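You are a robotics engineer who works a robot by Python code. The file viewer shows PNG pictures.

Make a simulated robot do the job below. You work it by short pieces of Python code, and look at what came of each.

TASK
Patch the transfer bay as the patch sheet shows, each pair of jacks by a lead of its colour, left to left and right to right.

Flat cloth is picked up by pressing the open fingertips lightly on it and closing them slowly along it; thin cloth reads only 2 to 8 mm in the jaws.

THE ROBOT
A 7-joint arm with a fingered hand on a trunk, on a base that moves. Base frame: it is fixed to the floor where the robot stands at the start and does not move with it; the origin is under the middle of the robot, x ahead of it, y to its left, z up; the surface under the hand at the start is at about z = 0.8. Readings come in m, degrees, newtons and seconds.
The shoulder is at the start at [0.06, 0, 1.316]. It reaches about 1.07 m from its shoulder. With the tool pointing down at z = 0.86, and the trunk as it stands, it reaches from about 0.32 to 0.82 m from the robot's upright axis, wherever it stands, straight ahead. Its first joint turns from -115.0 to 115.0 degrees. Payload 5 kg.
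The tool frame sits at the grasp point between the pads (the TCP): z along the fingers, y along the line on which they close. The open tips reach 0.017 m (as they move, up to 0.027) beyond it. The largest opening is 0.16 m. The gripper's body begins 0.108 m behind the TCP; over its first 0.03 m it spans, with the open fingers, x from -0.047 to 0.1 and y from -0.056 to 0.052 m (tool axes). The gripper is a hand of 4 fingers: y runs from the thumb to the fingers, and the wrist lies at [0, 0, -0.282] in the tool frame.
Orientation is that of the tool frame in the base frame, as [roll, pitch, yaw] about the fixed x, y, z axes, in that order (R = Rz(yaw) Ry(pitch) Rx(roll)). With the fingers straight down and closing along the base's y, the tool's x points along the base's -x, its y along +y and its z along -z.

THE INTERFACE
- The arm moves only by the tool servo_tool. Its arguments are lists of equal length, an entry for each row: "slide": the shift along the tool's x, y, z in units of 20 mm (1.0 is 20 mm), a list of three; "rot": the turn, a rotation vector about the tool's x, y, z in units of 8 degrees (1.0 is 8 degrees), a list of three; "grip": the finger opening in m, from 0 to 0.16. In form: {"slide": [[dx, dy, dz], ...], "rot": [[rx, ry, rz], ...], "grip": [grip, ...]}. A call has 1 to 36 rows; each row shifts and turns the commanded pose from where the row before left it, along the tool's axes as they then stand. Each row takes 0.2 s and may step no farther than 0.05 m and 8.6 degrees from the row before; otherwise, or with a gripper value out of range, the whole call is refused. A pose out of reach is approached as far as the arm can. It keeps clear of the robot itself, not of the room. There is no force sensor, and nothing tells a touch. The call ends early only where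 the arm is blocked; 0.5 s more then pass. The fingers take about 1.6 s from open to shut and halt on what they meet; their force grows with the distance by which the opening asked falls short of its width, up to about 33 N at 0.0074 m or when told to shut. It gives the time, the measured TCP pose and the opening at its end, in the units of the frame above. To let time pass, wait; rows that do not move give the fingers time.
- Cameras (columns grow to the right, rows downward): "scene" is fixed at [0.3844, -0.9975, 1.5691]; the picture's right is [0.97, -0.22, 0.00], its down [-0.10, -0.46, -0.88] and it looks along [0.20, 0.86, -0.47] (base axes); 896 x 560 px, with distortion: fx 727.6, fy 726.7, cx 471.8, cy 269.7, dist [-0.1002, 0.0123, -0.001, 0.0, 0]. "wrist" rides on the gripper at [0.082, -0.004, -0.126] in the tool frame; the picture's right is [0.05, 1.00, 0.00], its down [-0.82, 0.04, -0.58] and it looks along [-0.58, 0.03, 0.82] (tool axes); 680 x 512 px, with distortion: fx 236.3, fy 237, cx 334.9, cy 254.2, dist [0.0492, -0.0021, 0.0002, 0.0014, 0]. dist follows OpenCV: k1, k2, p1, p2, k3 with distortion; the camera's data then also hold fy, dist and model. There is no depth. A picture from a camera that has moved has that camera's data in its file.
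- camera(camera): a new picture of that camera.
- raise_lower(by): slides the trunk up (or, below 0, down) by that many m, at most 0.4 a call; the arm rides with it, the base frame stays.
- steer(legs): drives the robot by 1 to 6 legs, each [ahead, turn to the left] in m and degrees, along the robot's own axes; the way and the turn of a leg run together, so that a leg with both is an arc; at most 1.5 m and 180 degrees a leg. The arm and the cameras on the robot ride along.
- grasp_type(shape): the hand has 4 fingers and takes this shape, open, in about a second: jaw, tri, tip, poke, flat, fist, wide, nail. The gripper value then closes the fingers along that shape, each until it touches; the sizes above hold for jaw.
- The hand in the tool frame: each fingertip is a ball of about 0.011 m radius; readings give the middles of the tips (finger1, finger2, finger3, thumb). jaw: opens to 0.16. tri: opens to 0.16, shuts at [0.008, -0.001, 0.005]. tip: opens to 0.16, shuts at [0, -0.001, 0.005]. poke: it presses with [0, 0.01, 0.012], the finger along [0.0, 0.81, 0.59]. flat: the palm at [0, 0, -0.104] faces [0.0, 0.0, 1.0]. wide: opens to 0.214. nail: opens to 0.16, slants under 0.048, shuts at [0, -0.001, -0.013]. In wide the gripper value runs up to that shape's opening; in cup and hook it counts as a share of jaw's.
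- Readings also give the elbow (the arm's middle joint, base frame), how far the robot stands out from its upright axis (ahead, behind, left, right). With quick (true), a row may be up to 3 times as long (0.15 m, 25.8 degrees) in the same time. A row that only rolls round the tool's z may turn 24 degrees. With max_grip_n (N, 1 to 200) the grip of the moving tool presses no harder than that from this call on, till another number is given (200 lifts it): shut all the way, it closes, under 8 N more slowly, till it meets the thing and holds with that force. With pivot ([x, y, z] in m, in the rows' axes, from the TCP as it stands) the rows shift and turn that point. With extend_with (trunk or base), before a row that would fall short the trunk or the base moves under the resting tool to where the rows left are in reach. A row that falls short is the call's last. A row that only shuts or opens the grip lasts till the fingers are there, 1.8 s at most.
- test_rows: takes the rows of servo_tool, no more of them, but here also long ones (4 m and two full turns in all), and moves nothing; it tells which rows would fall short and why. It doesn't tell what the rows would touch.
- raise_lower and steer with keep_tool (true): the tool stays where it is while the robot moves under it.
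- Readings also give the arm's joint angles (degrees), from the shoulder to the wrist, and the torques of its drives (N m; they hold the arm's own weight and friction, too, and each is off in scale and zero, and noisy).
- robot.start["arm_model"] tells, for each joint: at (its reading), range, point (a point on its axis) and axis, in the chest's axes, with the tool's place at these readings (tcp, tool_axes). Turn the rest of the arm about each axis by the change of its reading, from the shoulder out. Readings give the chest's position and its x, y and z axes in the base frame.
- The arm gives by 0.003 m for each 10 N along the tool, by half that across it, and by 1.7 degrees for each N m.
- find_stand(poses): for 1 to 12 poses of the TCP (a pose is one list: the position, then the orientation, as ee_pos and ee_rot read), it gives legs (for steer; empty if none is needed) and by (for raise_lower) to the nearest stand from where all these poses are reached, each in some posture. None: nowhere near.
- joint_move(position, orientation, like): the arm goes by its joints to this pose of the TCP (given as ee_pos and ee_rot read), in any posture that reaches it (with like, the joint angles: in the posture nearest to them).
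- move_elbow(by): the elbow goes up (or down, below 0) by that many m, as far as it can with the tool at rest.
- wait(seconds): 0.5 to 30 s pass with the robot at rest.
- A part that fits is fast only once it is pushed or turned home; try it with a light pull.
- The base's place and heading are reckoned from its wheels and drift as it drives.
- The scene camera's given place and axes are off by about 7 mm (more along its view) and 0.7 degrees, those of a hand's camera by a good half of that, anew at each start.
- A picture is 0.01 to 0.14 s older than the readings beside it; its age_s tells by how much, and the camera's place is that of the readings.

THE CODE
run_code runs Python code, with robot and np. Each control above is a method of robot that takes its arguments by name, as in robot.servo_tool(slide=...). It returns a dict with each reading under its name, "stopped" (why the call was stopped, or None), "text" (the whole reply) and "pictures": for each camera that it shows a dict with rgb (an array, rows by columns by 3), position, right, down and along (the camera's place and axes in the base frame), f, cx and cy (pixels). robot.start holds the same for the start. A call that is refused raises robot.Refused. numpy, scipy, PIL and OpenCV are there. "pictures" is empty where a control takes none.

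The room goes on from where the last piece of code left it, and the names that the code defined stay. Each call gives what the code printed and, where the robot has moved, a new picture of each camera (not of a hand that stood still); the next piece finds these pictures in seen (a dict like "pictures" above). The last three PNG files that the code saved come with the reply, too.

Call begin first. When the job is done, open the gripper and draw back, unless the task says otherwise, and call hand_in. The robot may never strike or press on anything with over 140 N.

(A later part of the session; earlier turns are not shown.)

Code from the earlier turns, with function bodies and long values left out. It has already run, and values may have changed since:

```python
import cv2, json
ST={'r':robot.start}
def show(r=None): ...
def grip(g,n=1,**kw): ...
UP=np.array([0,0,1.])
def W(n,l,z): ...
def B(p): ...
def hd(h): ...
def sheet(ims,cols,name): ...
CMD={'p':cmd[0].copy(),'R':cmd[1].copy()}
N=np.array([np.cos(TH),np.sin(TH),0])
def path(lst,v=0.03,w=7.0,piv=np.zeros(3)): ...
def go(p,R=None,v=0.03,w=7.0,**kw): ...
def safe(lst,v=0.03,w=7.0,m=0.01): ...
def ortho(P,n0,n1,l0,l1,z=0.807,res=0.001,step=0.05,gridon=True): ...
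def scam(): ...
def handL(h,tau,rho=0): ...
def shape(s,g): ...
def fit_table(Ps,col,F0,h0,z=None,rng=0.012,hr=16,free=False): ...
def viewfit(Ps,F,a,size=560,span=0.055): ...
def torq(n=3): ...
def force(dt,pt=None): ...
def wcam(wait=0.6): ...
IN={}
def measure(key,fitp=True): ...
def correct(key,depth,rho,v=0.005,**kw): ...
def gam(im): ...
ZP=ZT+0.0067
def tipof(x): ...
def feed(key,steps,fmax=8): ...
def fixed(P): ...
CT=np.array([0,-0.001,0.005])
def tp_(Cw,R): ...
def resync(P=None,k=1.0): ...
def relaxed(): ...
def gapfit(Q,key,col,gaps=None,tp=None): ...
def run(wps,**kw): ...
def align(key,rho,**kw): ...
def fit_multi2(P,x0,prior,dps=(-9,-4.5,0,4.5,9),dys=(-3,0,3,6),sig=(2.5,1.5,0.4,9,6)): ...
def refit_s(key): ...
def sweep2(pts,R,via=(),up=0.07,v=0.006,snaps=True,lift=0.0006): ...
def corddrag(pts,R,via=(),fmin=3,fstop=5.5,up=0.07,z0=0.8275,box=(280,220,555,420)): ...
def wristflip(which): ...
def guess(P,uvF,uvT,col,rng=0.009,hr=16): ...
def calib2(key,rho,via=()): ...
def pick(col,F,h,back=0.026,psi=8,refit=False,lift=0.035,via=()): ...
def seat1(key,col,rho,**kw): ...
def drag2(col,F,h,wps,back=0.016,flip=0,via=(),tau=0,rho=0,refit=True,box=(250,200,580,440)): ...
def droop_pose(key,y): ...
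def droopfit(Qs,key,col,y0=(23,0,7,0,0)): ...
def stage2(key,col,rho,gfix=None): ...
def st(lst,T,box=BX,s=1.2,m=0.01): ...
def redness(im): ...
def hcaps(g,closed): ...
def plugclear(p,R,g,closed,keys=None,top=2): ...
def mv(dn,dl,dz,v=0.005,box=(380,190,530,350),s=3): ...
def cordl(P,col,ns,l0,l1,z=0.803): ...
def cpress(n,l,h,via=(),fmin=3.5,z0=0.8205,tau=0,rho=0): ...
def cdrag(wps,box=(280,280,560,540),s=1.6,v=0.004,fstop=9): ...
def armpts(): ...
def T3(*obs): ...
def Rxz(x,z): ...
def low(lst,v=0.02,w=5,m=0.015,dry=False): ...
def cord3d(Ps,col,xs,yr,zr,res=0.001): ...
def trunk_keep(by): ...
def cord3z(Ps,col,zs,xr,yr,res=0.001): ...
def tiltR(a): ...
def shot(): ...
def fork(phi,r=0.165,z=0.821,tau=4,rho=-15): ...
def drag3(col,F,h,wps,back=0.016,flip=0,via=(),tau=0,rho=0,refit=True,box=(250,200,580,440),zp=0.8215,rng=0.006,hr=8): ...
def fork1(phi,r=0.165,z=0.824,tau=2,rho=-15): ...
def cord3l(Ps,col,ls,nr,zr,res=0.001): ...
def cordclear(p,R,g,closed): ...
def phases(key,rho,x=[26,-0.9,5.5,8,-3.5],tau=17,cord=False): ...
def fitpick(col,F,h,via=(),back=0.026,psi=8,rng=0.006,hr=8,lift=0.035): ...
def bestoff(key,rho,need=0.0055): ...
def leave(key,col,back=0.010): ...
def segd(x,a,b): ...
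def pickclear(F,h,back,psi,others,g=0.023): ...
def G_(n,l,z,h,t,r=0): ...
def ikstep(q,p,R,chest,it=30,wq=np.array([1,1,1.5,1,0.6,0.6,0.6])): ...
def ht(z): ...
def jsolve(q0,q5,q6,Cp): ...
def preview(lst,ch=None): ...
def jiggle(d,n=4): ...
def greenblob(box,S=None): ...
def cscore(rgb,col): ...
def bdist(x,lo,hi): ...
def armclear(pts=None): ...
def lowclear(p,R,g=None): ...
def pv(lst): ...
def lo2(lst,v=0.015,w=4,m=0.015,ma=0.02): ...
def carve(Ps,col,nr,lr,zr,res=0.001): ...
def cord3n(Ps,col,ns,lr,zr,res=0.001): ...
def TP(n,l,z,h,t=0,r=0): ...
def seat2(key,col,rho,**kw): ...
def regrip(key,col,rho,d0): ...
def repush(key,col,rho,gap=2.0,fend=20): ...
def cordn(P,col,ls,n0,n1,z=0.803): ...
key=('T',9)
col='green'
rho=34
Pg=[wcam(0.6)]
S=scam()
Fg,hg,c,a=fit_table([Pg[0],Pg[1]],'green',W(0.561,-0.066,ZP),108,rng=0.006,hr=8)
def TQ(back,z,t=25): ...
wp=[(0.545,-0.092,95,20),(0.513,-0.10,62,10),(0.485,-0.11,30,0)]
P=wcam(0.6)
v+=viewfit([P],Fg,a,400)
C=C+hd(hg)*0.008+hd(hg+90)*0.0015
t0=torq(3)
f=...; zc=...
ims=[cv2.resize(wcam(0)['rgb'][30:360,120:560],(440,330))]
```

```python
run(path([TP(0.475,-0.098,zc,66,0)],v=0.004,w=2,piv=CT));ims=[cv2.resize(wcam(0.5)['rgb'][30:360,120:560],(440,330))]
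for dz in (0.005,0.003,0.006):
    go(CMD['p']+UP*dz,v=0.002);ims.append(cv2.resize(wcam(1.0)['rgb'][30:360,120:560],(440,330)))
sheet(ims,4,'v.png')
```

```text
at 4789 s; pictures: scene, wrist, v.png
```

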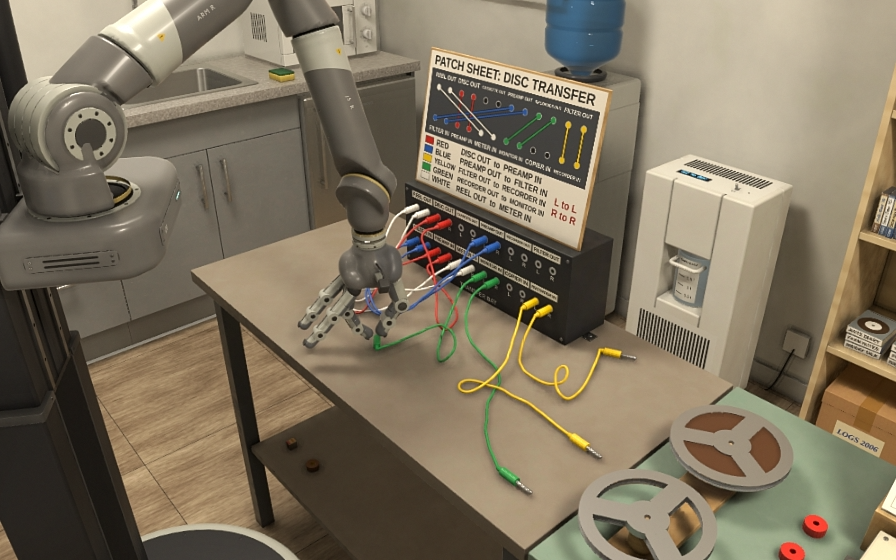

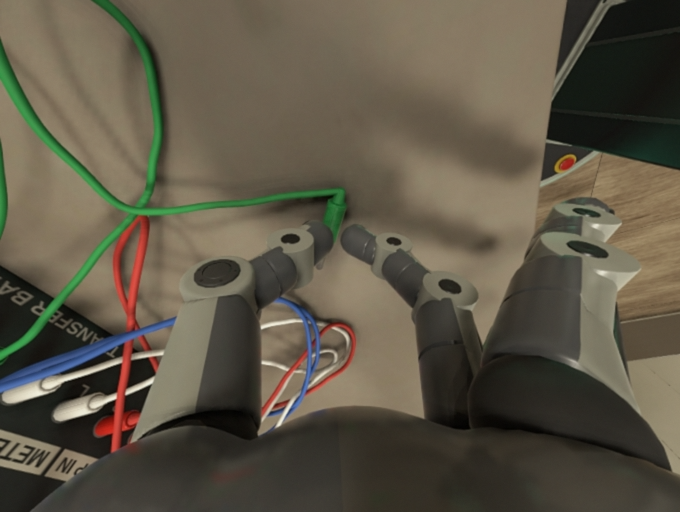

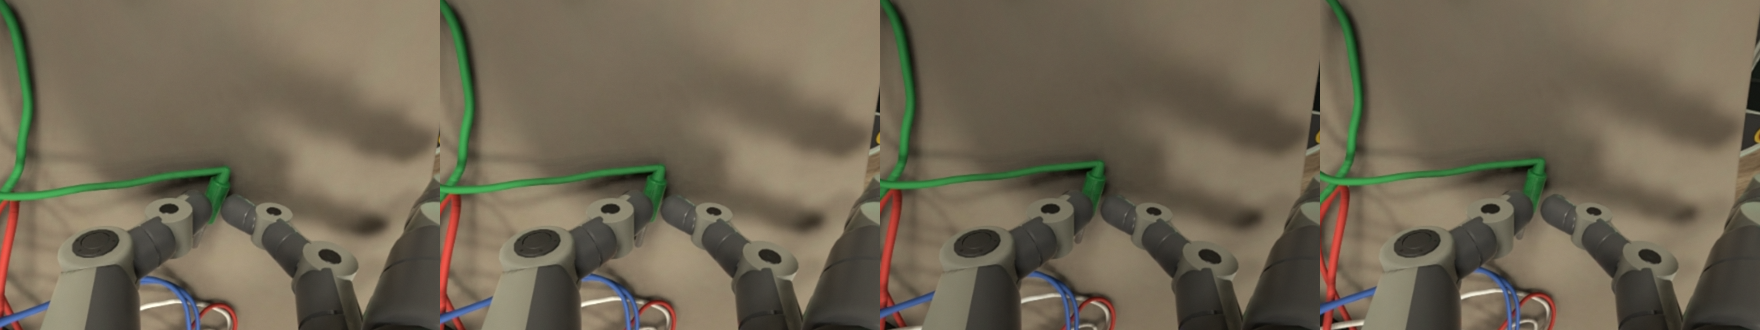

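```python
go(*TP(0.475,-0.098,zc+0.006,56,0),v=0.003,w=2);go(*TP(0.475,-0.098,zc,56,0),v=0.002)
run(path([TP(0.47,-0.092,zc,92,0)],v=0.003,w=2,piv=CT));go(CMD['p']+UP*0.007,v=0.002);go(CMD['p']+UP*0.06,v=0.01)
safe([TP(0.475,-0.075,0.91,80)],v=0.015);P=wcam(0.8);resync(P)
Fg,hg,c,a=fit_table([P],'green',W(0.473,-0.078,ZP),76,rng=0.015,hr=24);print(B(Fg),hg,c);sheet(viewfit([P],Fg,a,500,span=0.09),1,'v.png')
```

```text
[ 0.4748 -0.0825  0.8072] 111.89526658367912 -1.6408266559213094
at 4801 s; pictures: scene, wrist, v.png
```

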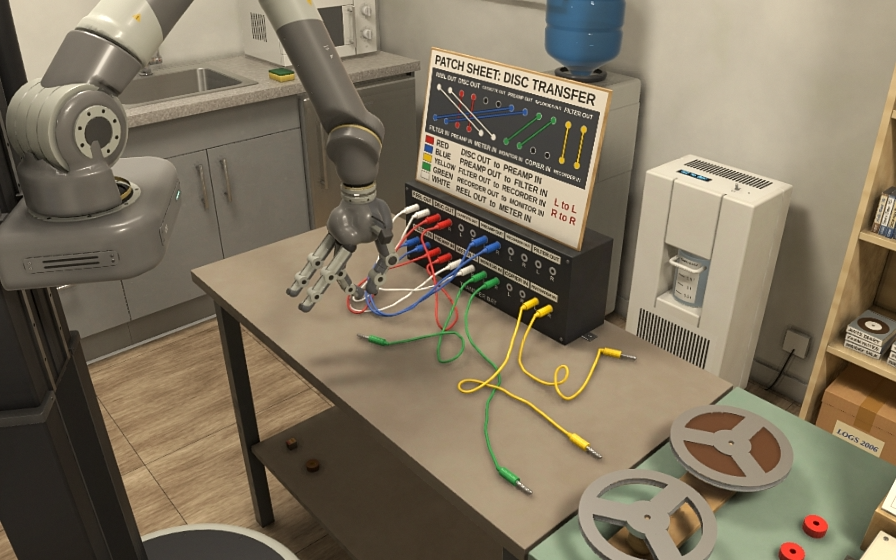

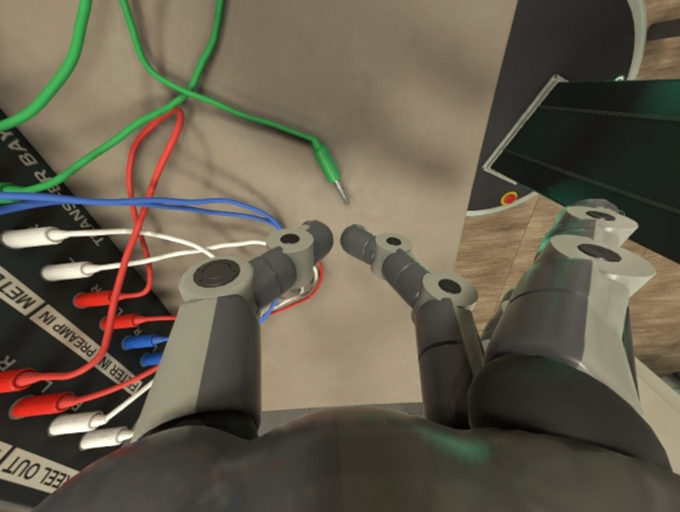

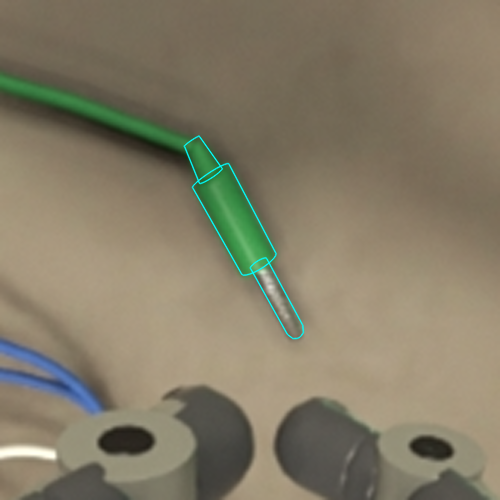

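```python
go(CMD['p']+UP*0.06);safe([G_(0.46,-0.12,0.99,115,5,0)]);shape('nail',0.023);SKIP={key}
v=fitpick('green',Fg,hg,back=0.025,psi=8,rng=0.004,lift=0.02); sheet(v,3,'v.png')
car=[G_(0.48,-0.14,0.89,95,8,3),G_(0.50,-0.21,0.98,50,10,12),G_(0.58,-0.215,1.005,15,8,25),G_(0.648,-0.198,0.985,5,8,33)];preview(car)
```

```text
fit [ 0.474  -0.0815  0.8072] 112.2 -1.36
fit [ 0.474  -0.0815  0.8072] 112.2 0 shift [0. 0. 0.] off [1.9628 0.7897 0.0341] [-32.5, 59.1, -18.3, 109.9, -121.3, -34.6, -76.5]
  z 0.8137 cmd 0.8145 f [ 0.1  0.1 -0.8]
  z 0.8126 cmd 0.8133 f [ 0.2 -0.2 -0.2]
  z 0.8123 cmd 0.8121 f [1.2 0.5 1.6]
  z 0.8127 cmd 0.8109 f [-0.3  0.1  4.8]
pinch-aim [-1.4 -0.2 -0.8]
  cands [(53.3, 24.4, 10.3), (53.2, 24.4, 10.3), (53.0, 24.4, 10.3)]
width 0.0102 0.0066 x [24.41 -0.91  6.07 10.26 -4.99] {0: (6.0, -0.24), 1: (4.0, -0.16), 2: (16.6, 0.16), 3: (11.0, -0.09), 4: (3.0, -0.19), 5: (6.9, 0.08)}
   [ -31.   52.  -22.  114. -121.  -36.  -56.] elbow [ 0.38 -0.04  1.51] wrist [ 0.5  -0.18  1.16]
   [ -23.   46.  -28.  107. -121.  -58.   -6.] elbow [ 0.35 -0.08  1.54] wrist [ 0.51 -0.28  1.24]
   [ -19.   53.  -27.   91. -108.  -77.   36.] elbow [ 0.37 -0.11  1.5 ] wrist [ 0.57 -0.33  1.25]
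   [-16.  62. -25.  77. -98. -85.  50.] elbow [ 0.4  -0.13  1.45] wrist [ 0.62 -0.34  1.21]
every row is in reach
at 4825 s; pictures: scene, wrist, v.png
```

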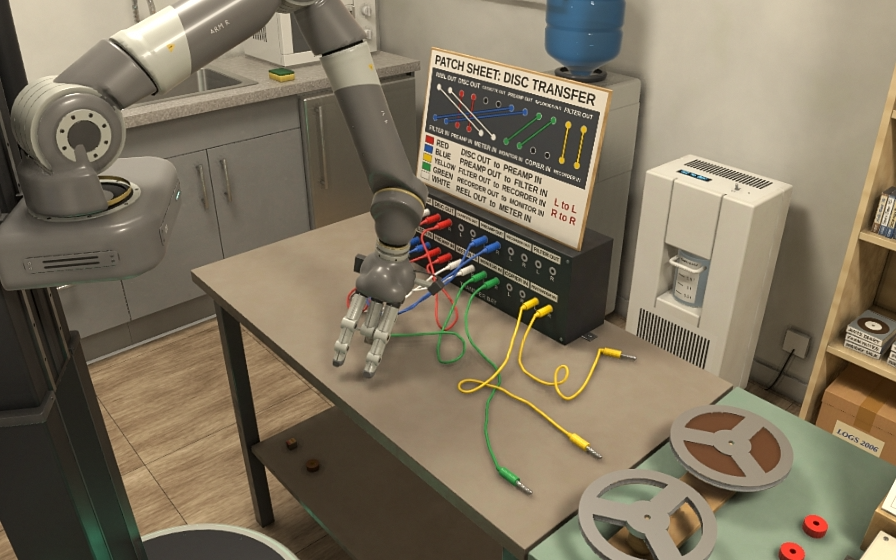

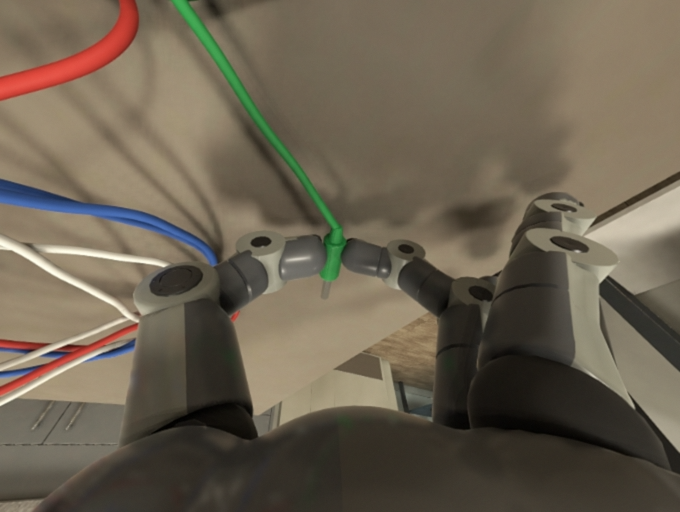

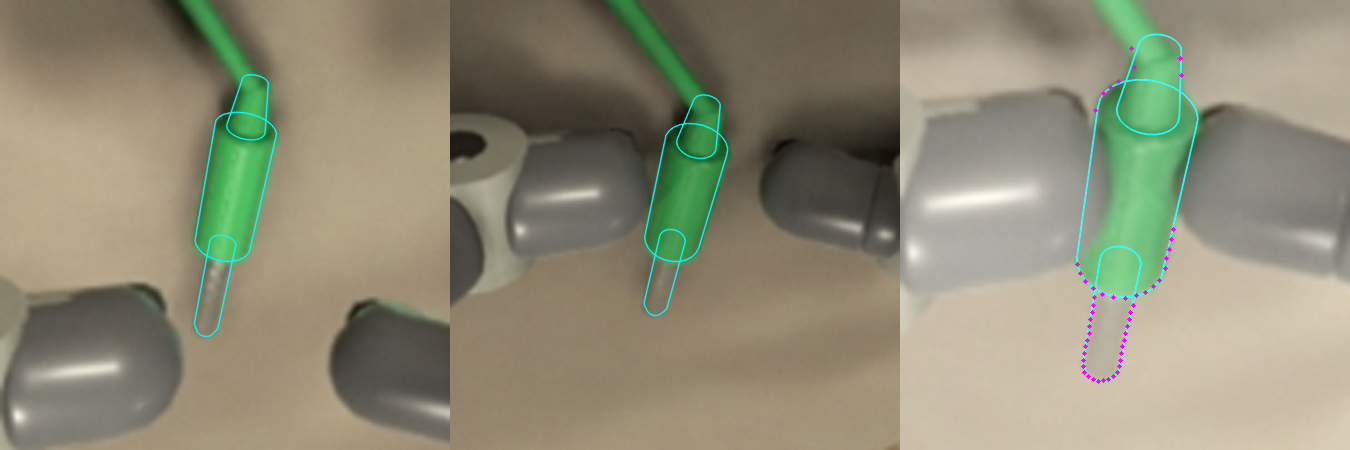

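```python
BX=(340,190,600,420);sc=2.2;ims=[]
st(car[:1],2.2,BX,sc,m=0.0);st(car[1:2],2.6,BX,sc,m=0.004);st(car[2:],3.4,BX,sc,m=0.004);sheet(ims,3,'o.png')
v=calib2(key,rho); sheet(v,4,'v.png'); print(IN['x'].round(2), IN['agree']); show()
```

```text
w 0.0066 [ 0.48 -0.14  0.89]
w 0.0066 [ 0.5  -0.21  0.98]
w 0.0042 [ 0.648 -0.198  0.985]
  cands [(36.2, 23.7, 8.1, -1.0), (36.0, 23.5, 7.7, -0.9), (35.9, 23.5, 7.7, -0.9), (35.8, 23.7, 7.9, -1.0), (35.7, 21.0, 0.8, -0.9), (35.6, 21.3, 1.4, 0.0)]
x [23.69 -0.49  6.02  8.06 -1.01] {0: (5.0, -0.55), 1: (3.0, 0.09), 2: (16.3, -0.04), 3: (11.0, -0.23), 4: (2.0, 0.07), 5: (7.4, 0.01)}
  cands [(56.2, 21.6, 3.4, -0.0), (55.8, 21.6, 3.4, -0.1), (55.8, 21.6, 3.4, -0.1), (55.7, 21.6, 3.4, -0.0), (55.7, 21.6, 3.4, -0.0), (55.7, 21.6, 3.4, -0.0)]
x [21.57 -0.84  6.17  3.38 -0.04] {0: (4.0, -0.22), 1: (3.5, 0.41), 2: (22.0, -0.06), 3: (11.0, 0.05), 4: (4.0, 0.15), 5: (9.0, -0.05)}
tip diff 4.5 w 0.0044
[22.63 -0.66  6.09  5.72 -0.52] False
t 4842.5 p [0.6862, 0.1444, 0.9568] [145.3, 11.4, -151.9] g 0.0044 q [-11.6, 64.6, -21.8, 74.3, -95.4, -82.9, 45.9]
at 4843 s; pictures: scene, wrist, o.png, v.png
```

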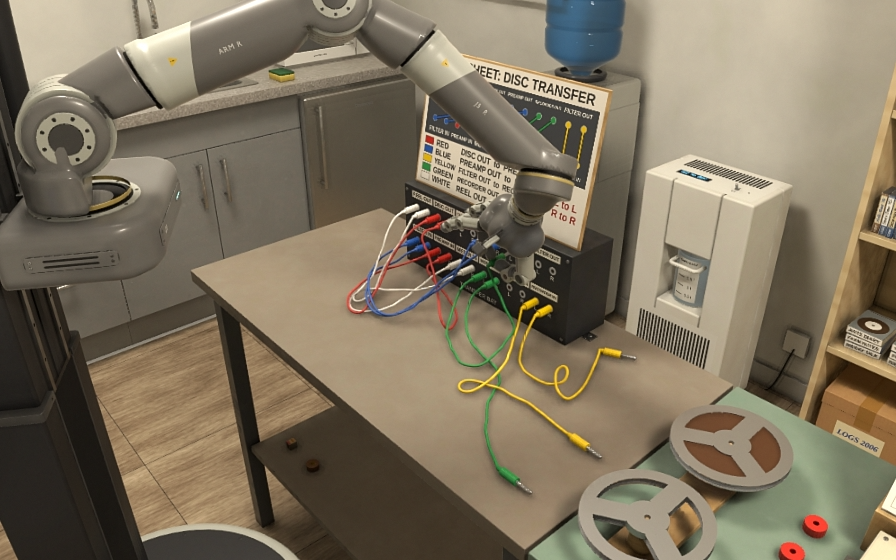

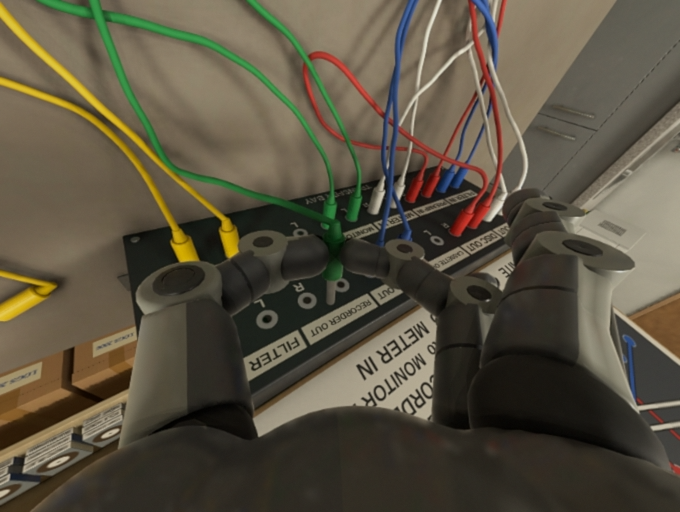

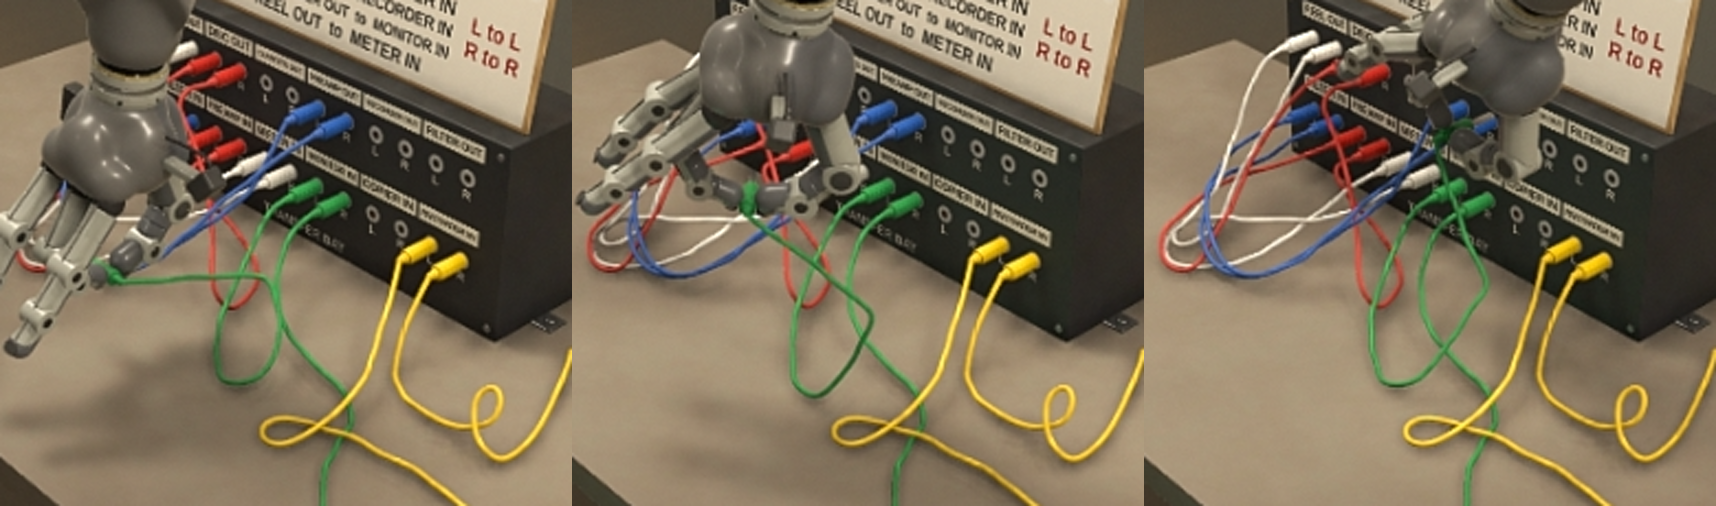

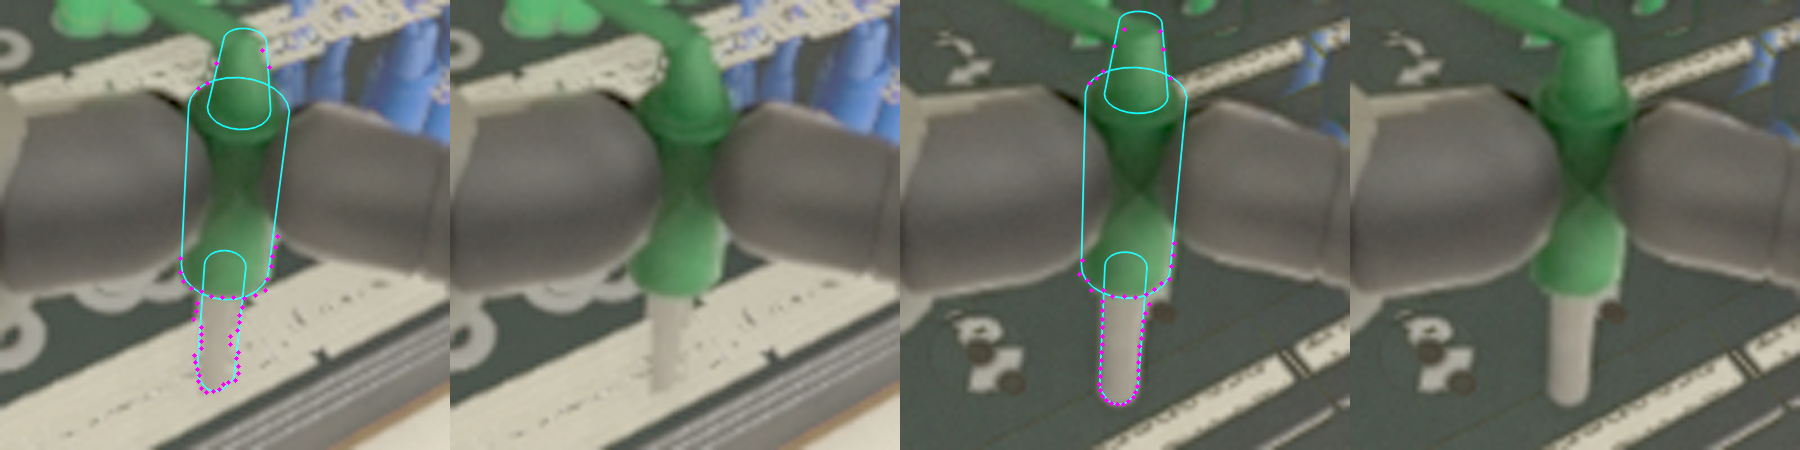

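```python
x0=IN['xs'][1].copy();P=wcam(0.5);x,info,mw=fit_multi2(P,x0,x0);print(x.round(2),info,np.linalg.norm(tipof(x)-tipof(x0))*1000)
assert np.linalg.norm(tipof(x)-tipof(x0))<0.0015
IN['x']=(x+x0)/2;dp,dy=bestoff(key,rho,need=0.006)
v=align(key,rho,dpitch=dp,dyaw=dy)[-1:];print('aligned',IN['e']);sheet([gam(i) for i in v],1,'v.png')
```

```text
cands [(53.2, 21.7, 3.4, 0.1), (53.2, 21.7, 3.4, 0.1), (53.2, 21.7, 3.4, 0.1), (53.1, 21.7, 3.4, 0.1), (53.1, 21.7, 3.4, 0.1), (53.0, 21.7, 3.4, 0.1)]
[21.7  -0.96  6.18  3.41  0.1 ] {0: (4.0, -0.64), 1: (3.3, 0.06), 2: (21.5, -0.09), 3: (11.0, -0.0), 4: (3.0, 0.14), 5: (9.0, -0.02)} 0.1365270402618866
offsets (np.float64(0.0), np.float64(2.0), 6.6)
  rings T5 T10  corr [-0.1   0.66 -0.32] rms 0.02
  x [21.63 -0.9   6.17  3.39  0.03] tip-hole [-12.65  -1.06   0.23] axis deg [1.7 0.4] 
  rings T5 T10  corr [ 0.46  0.55 -0.91] rms 0.03
  x [21.63 -0.9   6.17  3.39  0.03] tip-hole [-2.26  0.42 -0.  ] axis deg [2.2 0. ] 
aligned [-2.2565  0.4221 -0.0042]
at 4848 s; pictures: scene, wrist, v.png
```

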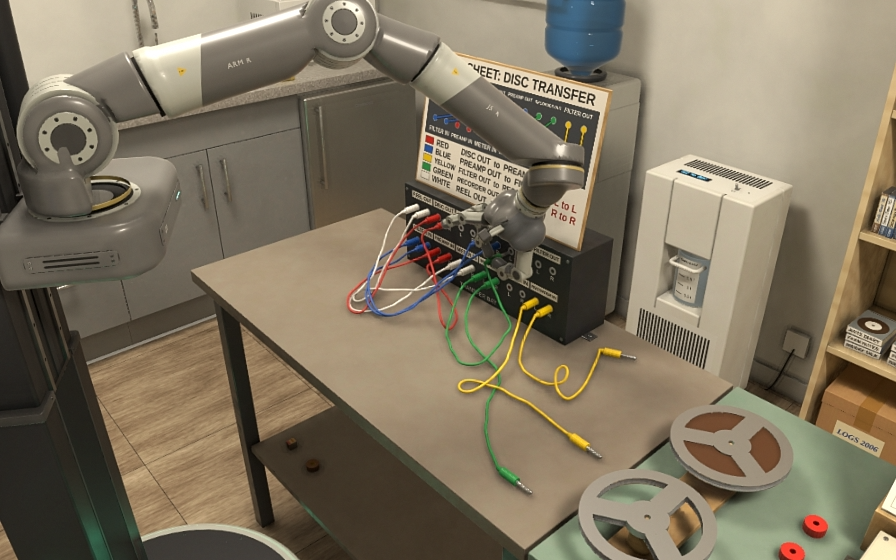

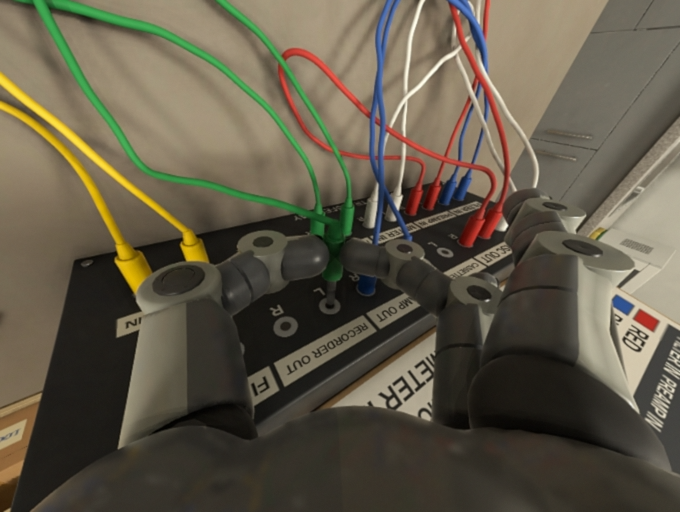

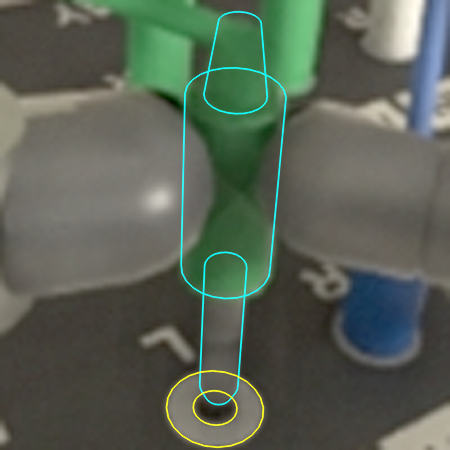

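```python
import inspect
print(key,col,rho,dp,dy)
show()
```

```text
('T', 9) green 34 0.0 2.0
t 4848.4 p [0.6869, 0.179, 0.9419] [146.0, 2.8, -150.1] g 0.0044 q [-14.3, 70.5, -21.4, 62.5, -99.6, -89.2, 62.2]
at 4848 s; pictures: none, as the robot has not moved
```

```python
ims=feed(key,[4,2.5,2],fmax=5)
x,d=refit_s(key)
sheet([gam(i) for i in ims]) if False else None
```

```text
rings T5 T10  corr [-0.08  0.76 -1.04] rms 0.02
  x [21.63 -0.9   6.17  3.39  0.03] tip-hole [0.24 0.74 0.76] axis deg [ 2.2 -0. ] 
force [ 0.   0.  -0.2] 0.0044 clear [(12.7, 's3/bay'), (19.4, 'wr/sheet')]
  rings T5 T10  corr [-0.66  0.83 -0.63] rms 0.01
  x [21.63 -0.9   6.17  3.39  0.03] tip-hole [3.82 0.89 1.34] axis deg [ 2.2 -0. ] 
force [-0.4 -0.2 -1.4] 0.0044 clear [(9.1, 's3/bay'), (15.8, 'wr/sheet')]
  rings T5 T10  corr [-0.52  1.65 -0.13] rms 0.02
  x [21.63 -0.9   6.17  3.39  0.03] tip-hole [4.57 1.5  1.01] axis deg [ 2.2 -0.1] 
force [-0.2 -0.5 -1.2] 0.0044 clear [(8.3, 's3/bay'), (14.9, 'wr/sheet')]
refit [21.  -1.   6.1 -0.4 -1.6] 19.3 depth 3.9
at 4856 s; pictures: scene, wrist
```

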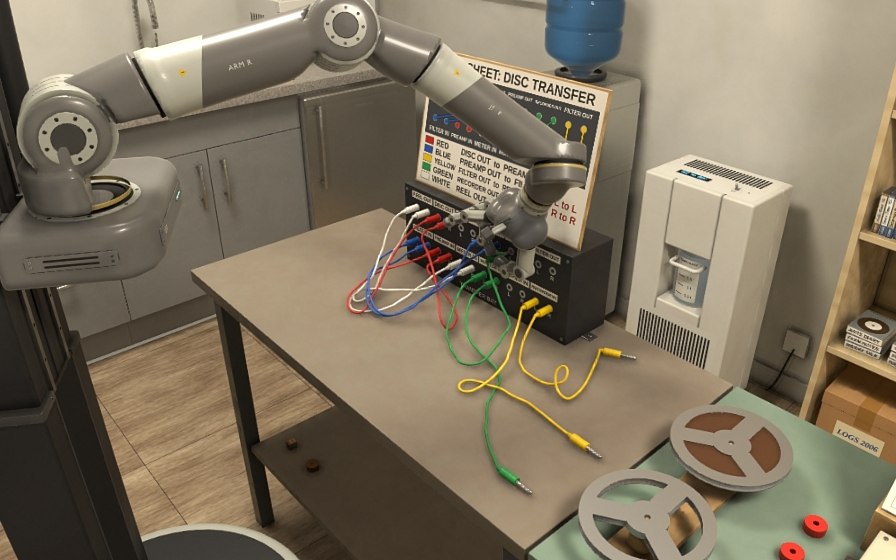

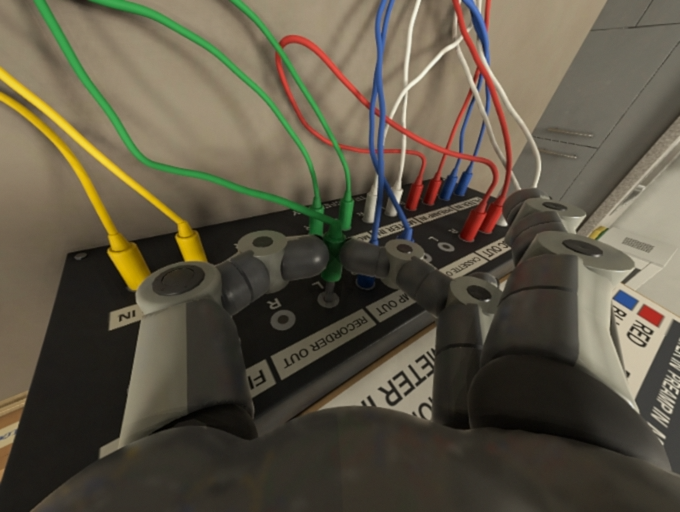

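```python
correct(key,IN['e'][0]*0.001,rho,v=0.0015);im0=measure(key,False)
ims2=feed(key,[1.5,1.3],fmax=5)
x,d=refit_s(key)
sheet([gam(i) for i in [ims[-1],im0]+ims2],4,'a.png')
```

```text
rings T5 T10  corr [0.46 1.06 0.08] rms 0.02
  x [21.63 -0.9   6.17  3.39  0.03] tip-hole [ 5.04 -0.09 -0.35] axis deg [ 0.3 -0.1] 
  rings T5 T10  corr [-0.58  2.06 -0.83] rms 0.02
  x [21.63 -0.9   6.17  3.39  0.03] tip-hole [ 6.62 -0.38 -0.34] axis deg [ 0.3 -0.1] 
force [0.1 0.2 0.5] 0.0044 clear [(3.4, 's3/bay'), (18.0, 'wr/sheet')]
  rings T5 T10  corr [ 0.08  0.74 -0.35] rms 0.03
  x [21.63 -0.9   6.17  3.39  0.03] tip-hole [ 7.51 -0.38 -0.13] axis deg [ 0.2 -0. ] 
force [-1.6  0.3 -0.1] 0.0043 clear [(2.4, 's3/bay'), (17.5, 'wr/sheet')]
refit [21.6 -1.   5.5  3.2  0.7] 18.1 depth 7.4
at 4861 s; pictures: scene, wrist, a.png
```

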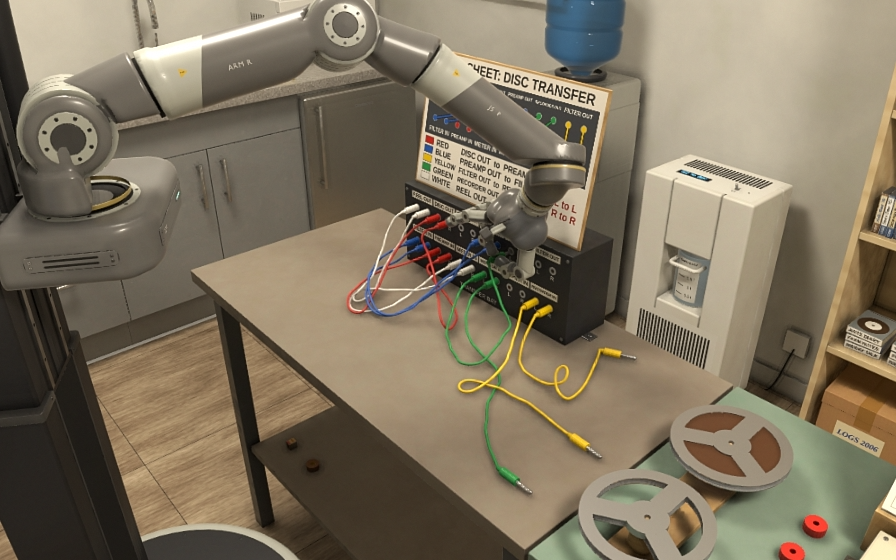

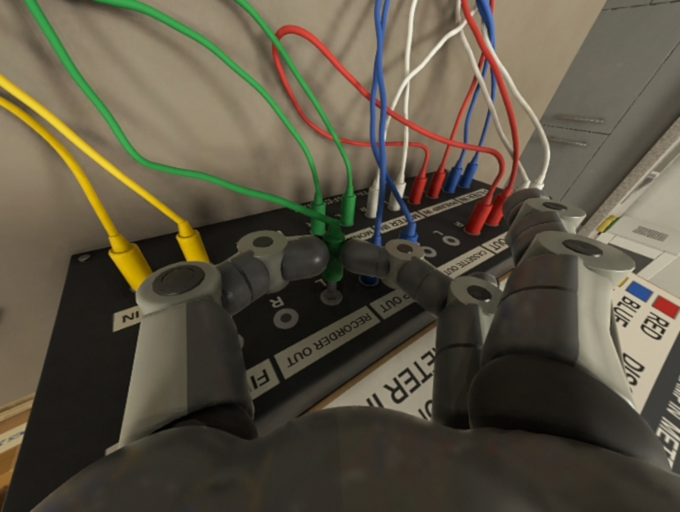

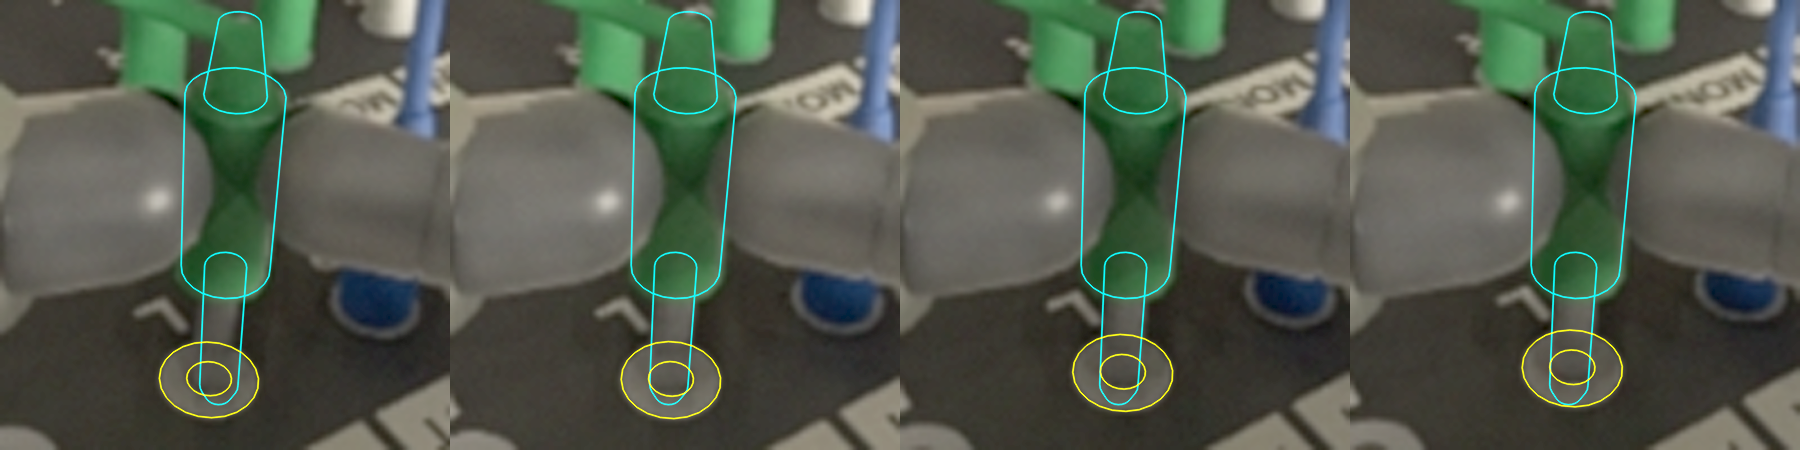

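```python
d,v=regrip(key,col,rho,6.8)
sheet(v,len(v),'a.png');print(d,len(v))
```

```text
rings T5 T10  corr [-0.59  0.94 -0.4 ] rms 0.02
  rings T5 T10  corr [ 0.16  0.7  -0.37] rms 0.02
gap 22.0
  rings T5 T10  corr [ 0.06  0.8  -0.25] rms 0.02
  x [26.  -0.8  5.8  9.  -3.5] tip-hole [ 7.24  0.41 -0.35] axis deg [-0.1  0.8] 
  rings T5 T10  corr [-0.07  0.75 -0.43] rms 0.02
  x [26.  -0.8  5.8  9.  -3.5] tip-hole [ 7.4   0.27 -0.87] axis deg [-0.1  0.1] 
  rings T5 T10  corr [-0.01  0.79 -0.65] rms 0.02
  x [26.  -0.8  5.8  9.  -3.5] tip-hole [ 7.69 -0.27  0.16] axis deg [ 0.1 -0.3] 
  rings T5 T10  corr [-0.02  0.82 -0.68] rms 0.02
  x [26.  -0.8  5.8  9.  -3.5] tip-hole [ 7.71 -0.31  0.14] axis deg [ 0.1 -0.3] 
  rings T5 T10  corr [-0.63  1.76 -0.62] rms 0.02
  x [26.  -0.8  5.8  9.  -3.5] tip-hole [ 8.72 -0.41  0.32] axis deg [ 0.  -0.3] 
force [-2.4 -0.  -0.7] 0.0037 clear [(9.8, 's3/bay'), (27.9, 's3/sheet')]
  rings T5 T10  corr [-0.42  1.77 -0.96] rms 0.02
  x [26.  -0.8  5.8  9.  -3.5] tip-hole [ 9.31 -0.54  0.49] axis deg [-0.  -0.3] 
force [-3.9 -0.5 -0.4] 0.0037 clear [(9.1, 's3/bay'), (27.2, 's3/sheet')]
  rings T5 T10  corr [-0.41  1.73 -0.93] rms 0.02
  x [26.  -0.8  5.8  9.  -3.5] tip-hole [ 9.77 -0.63  0.51] axis deg [ 0.  -0.3] 
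force [-4.6 -0.3 -0.3] 0.0037 clear [(8.7, 's3/bay'), (26.8, 's3/sheet')]
  rings T5 T10  corr [-0.87  1.41 -0.67] rms 0.01
  x [26.  -0.8  5.8  9.  -3.5] tip-hole [12.39 -0.51  0.4 ] axis deg [ 0.1 -0.3] 
force [-3.  -0.1 -0.6] 0.003 clear [(6.2, 's3/bay'), (24.3, 's3/sheet')]
refit [27.2 -0.1  4.8 12.6 -3.4] 17.1 depth 13.6
  rings T5 T10  corr [-0.87  1.41 -0.67] rms 0.01
15.5
13.618828861894727 3
at 4882 s; pictures: scene, wrist, a.png
```

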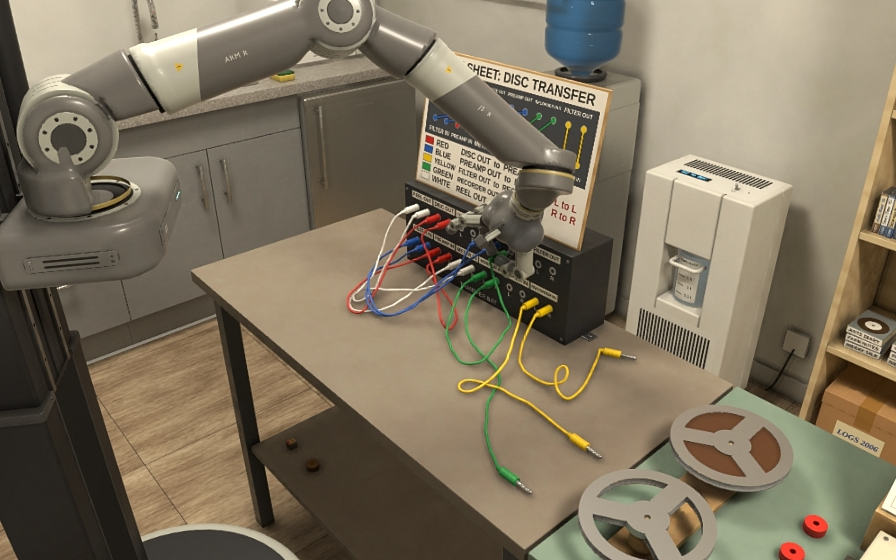

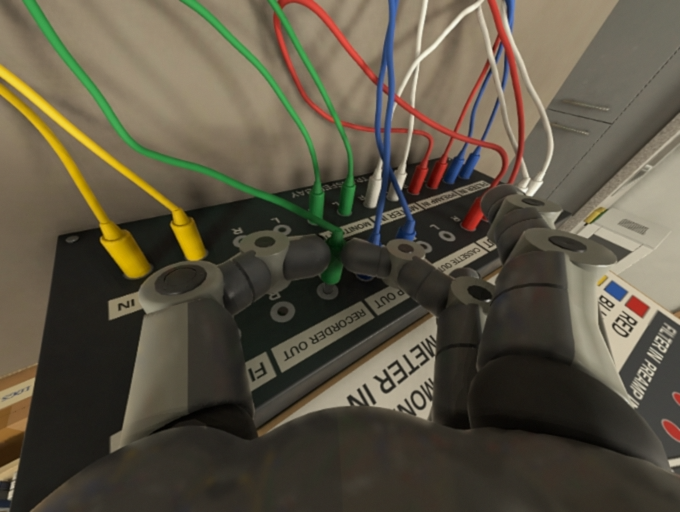

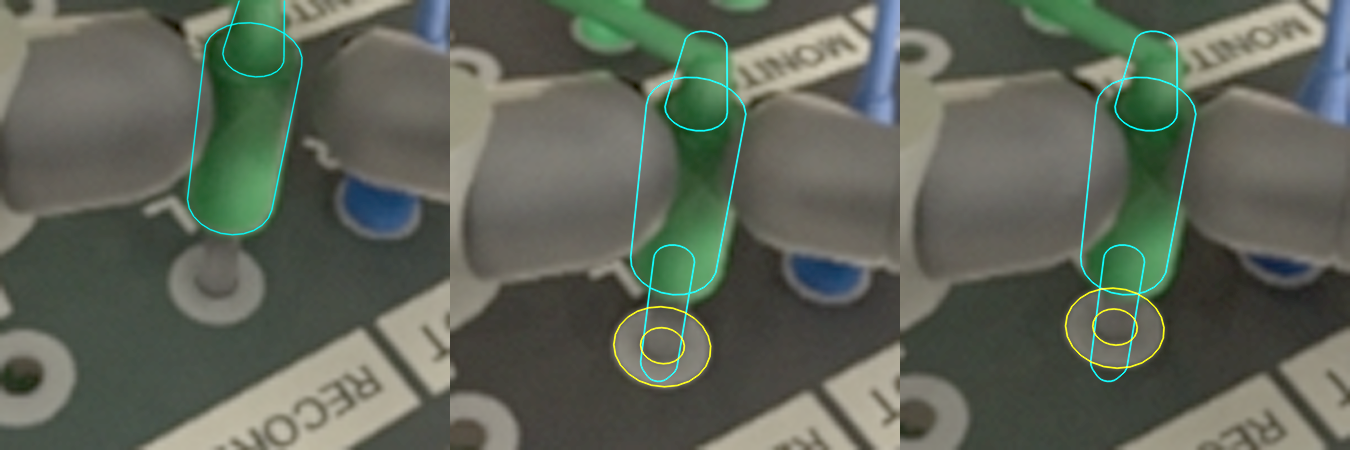

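```python
go(CMD['p']-N*0.0006);grip(0.013,max_grip_n=200);g=gapfit(fixed(wcam()),key,col);print('gap',g)
if g<=21:
    ok,v=stage2(key,col,rho,gfix=min(g,19));print(ok,len(v));sheet(v,min(4,len(v)),'a.png')
```

```text
rings T5 T10  corr [-0.94  0.88 -0.61] rms 0.02
gap 16.0
  rings T5 T10  corr [-0.59  1.13 -1.  ] rms 0.02
  rings T5 T10  corr [ 0.5   0.07 -0.93] rms 0.02
gap 16.5 off [-1.1521  0.273   0.7684]
  rings T5 T10  corr [0.15 0.95 0.19] rms 0.01
pinch [-55.6  -1.2   0.3] 0.0017
  pinch [-53.5  -0.2  -0.5] f [-1.3 -0.3 -0.5] w 0.0016 clr [(19, 's3/bay')] 3
  pinch [-52.2  -0.4  -0.4] f [-3.5 -0.5 -0.7] w 0.0016 clr [(18, 's3/bay')] 3
  pinch [-50.5  -0.7  -1. ] f [-8.4  0.1 -0.4] w 0.0016 clr [(16, 's3/bay')] 4
  pinch [-47.2  -0.4  -0.4] f [-7.  -1.  -1.3] w 0.0016 clr [(13, 's3/bay')] 5
  pinch [-44.8  -1.   -0.3] f [-8.8  1.  -0.5] w 0.0016 clr [(10, 's3/bay')] 5
  pinch [-42.8  -1.   -0.4] f [-9.5  0.8 -0.6] w 0.0016 clr [(8, 's3/bay')] 5
  pinch [-41.   -1.   -0.8] f [-11.6   1.2   0.7] w 0.0016 clr [(6, 's3/bay')] 5
  pinch [-39.8  -1.4  -1.2] f [-12.4   2.7   0.6] w 0.0016 clr [(5, 's3/bay')] 5
  pinch [-39.3  -1.4  -1.1] f [-16.6   2.8   0.6] w 0.0016 clr [(5, 's3/bay')] 5
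  rings T5 T6 T10 B9 B10  corr [-0.14  0.74 -0.91] rms 0.04
gap wrist 0.5 scene 2.0
True 4
at 4916 s; pictures: scene, wrist, a.png
```

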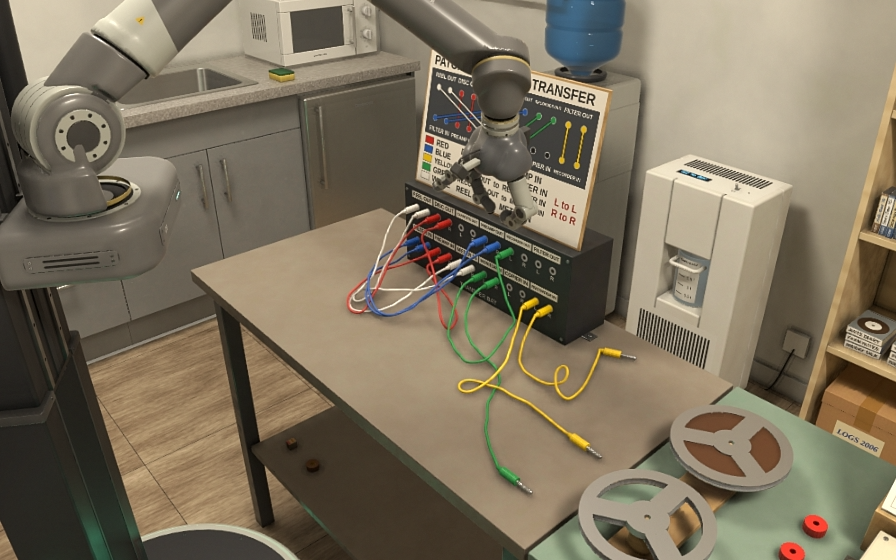

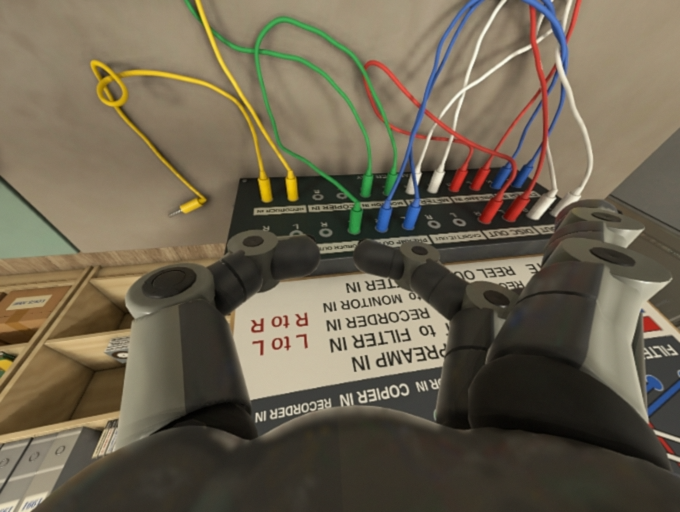

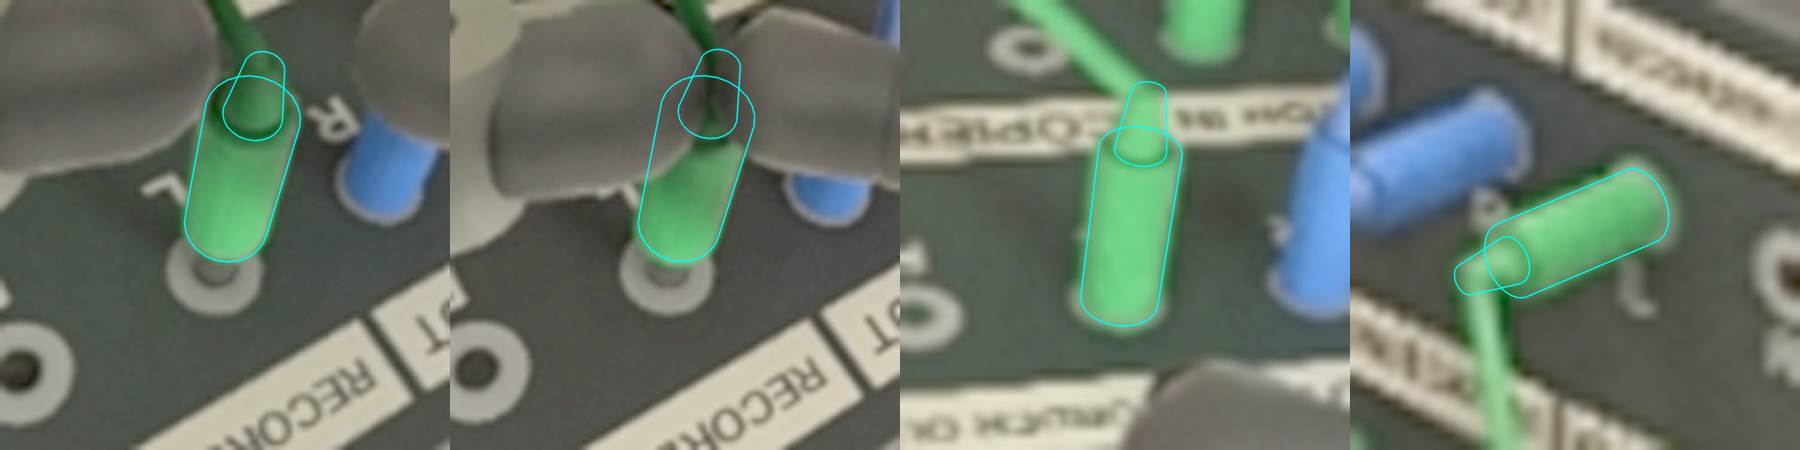

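```python
lst=[G_(0.60,-0.25,1.08,0,5,0),G_(0.50,-0.42,1.03,-45,5,0)]
preview(lst);safe(lst);P=wcam(0.6);resync(P,0.9)
S=scam()
a=ortho(P,0.33,0.85,-0.66,-0.10);b=ortho(S,0.33,0.85,-0.66,-0.10)
sheet([a,b],2,'a.png')
```

```text
   [ -37.   43.  -41.   98. -126.  -57.   55.] elbow [ 0.34 -0.02  1.56] wrist [ 0.58 -0.25  1.35]
   [ -21.   50.  -44.   98. -119.  -54.   75.] elbow [ 0.36 -0.1   1.52] wrist [ 0.48 -0.4   1.3 ]
every row is in reach
at 4919 s; pictures: scene, wrist, a.png
```

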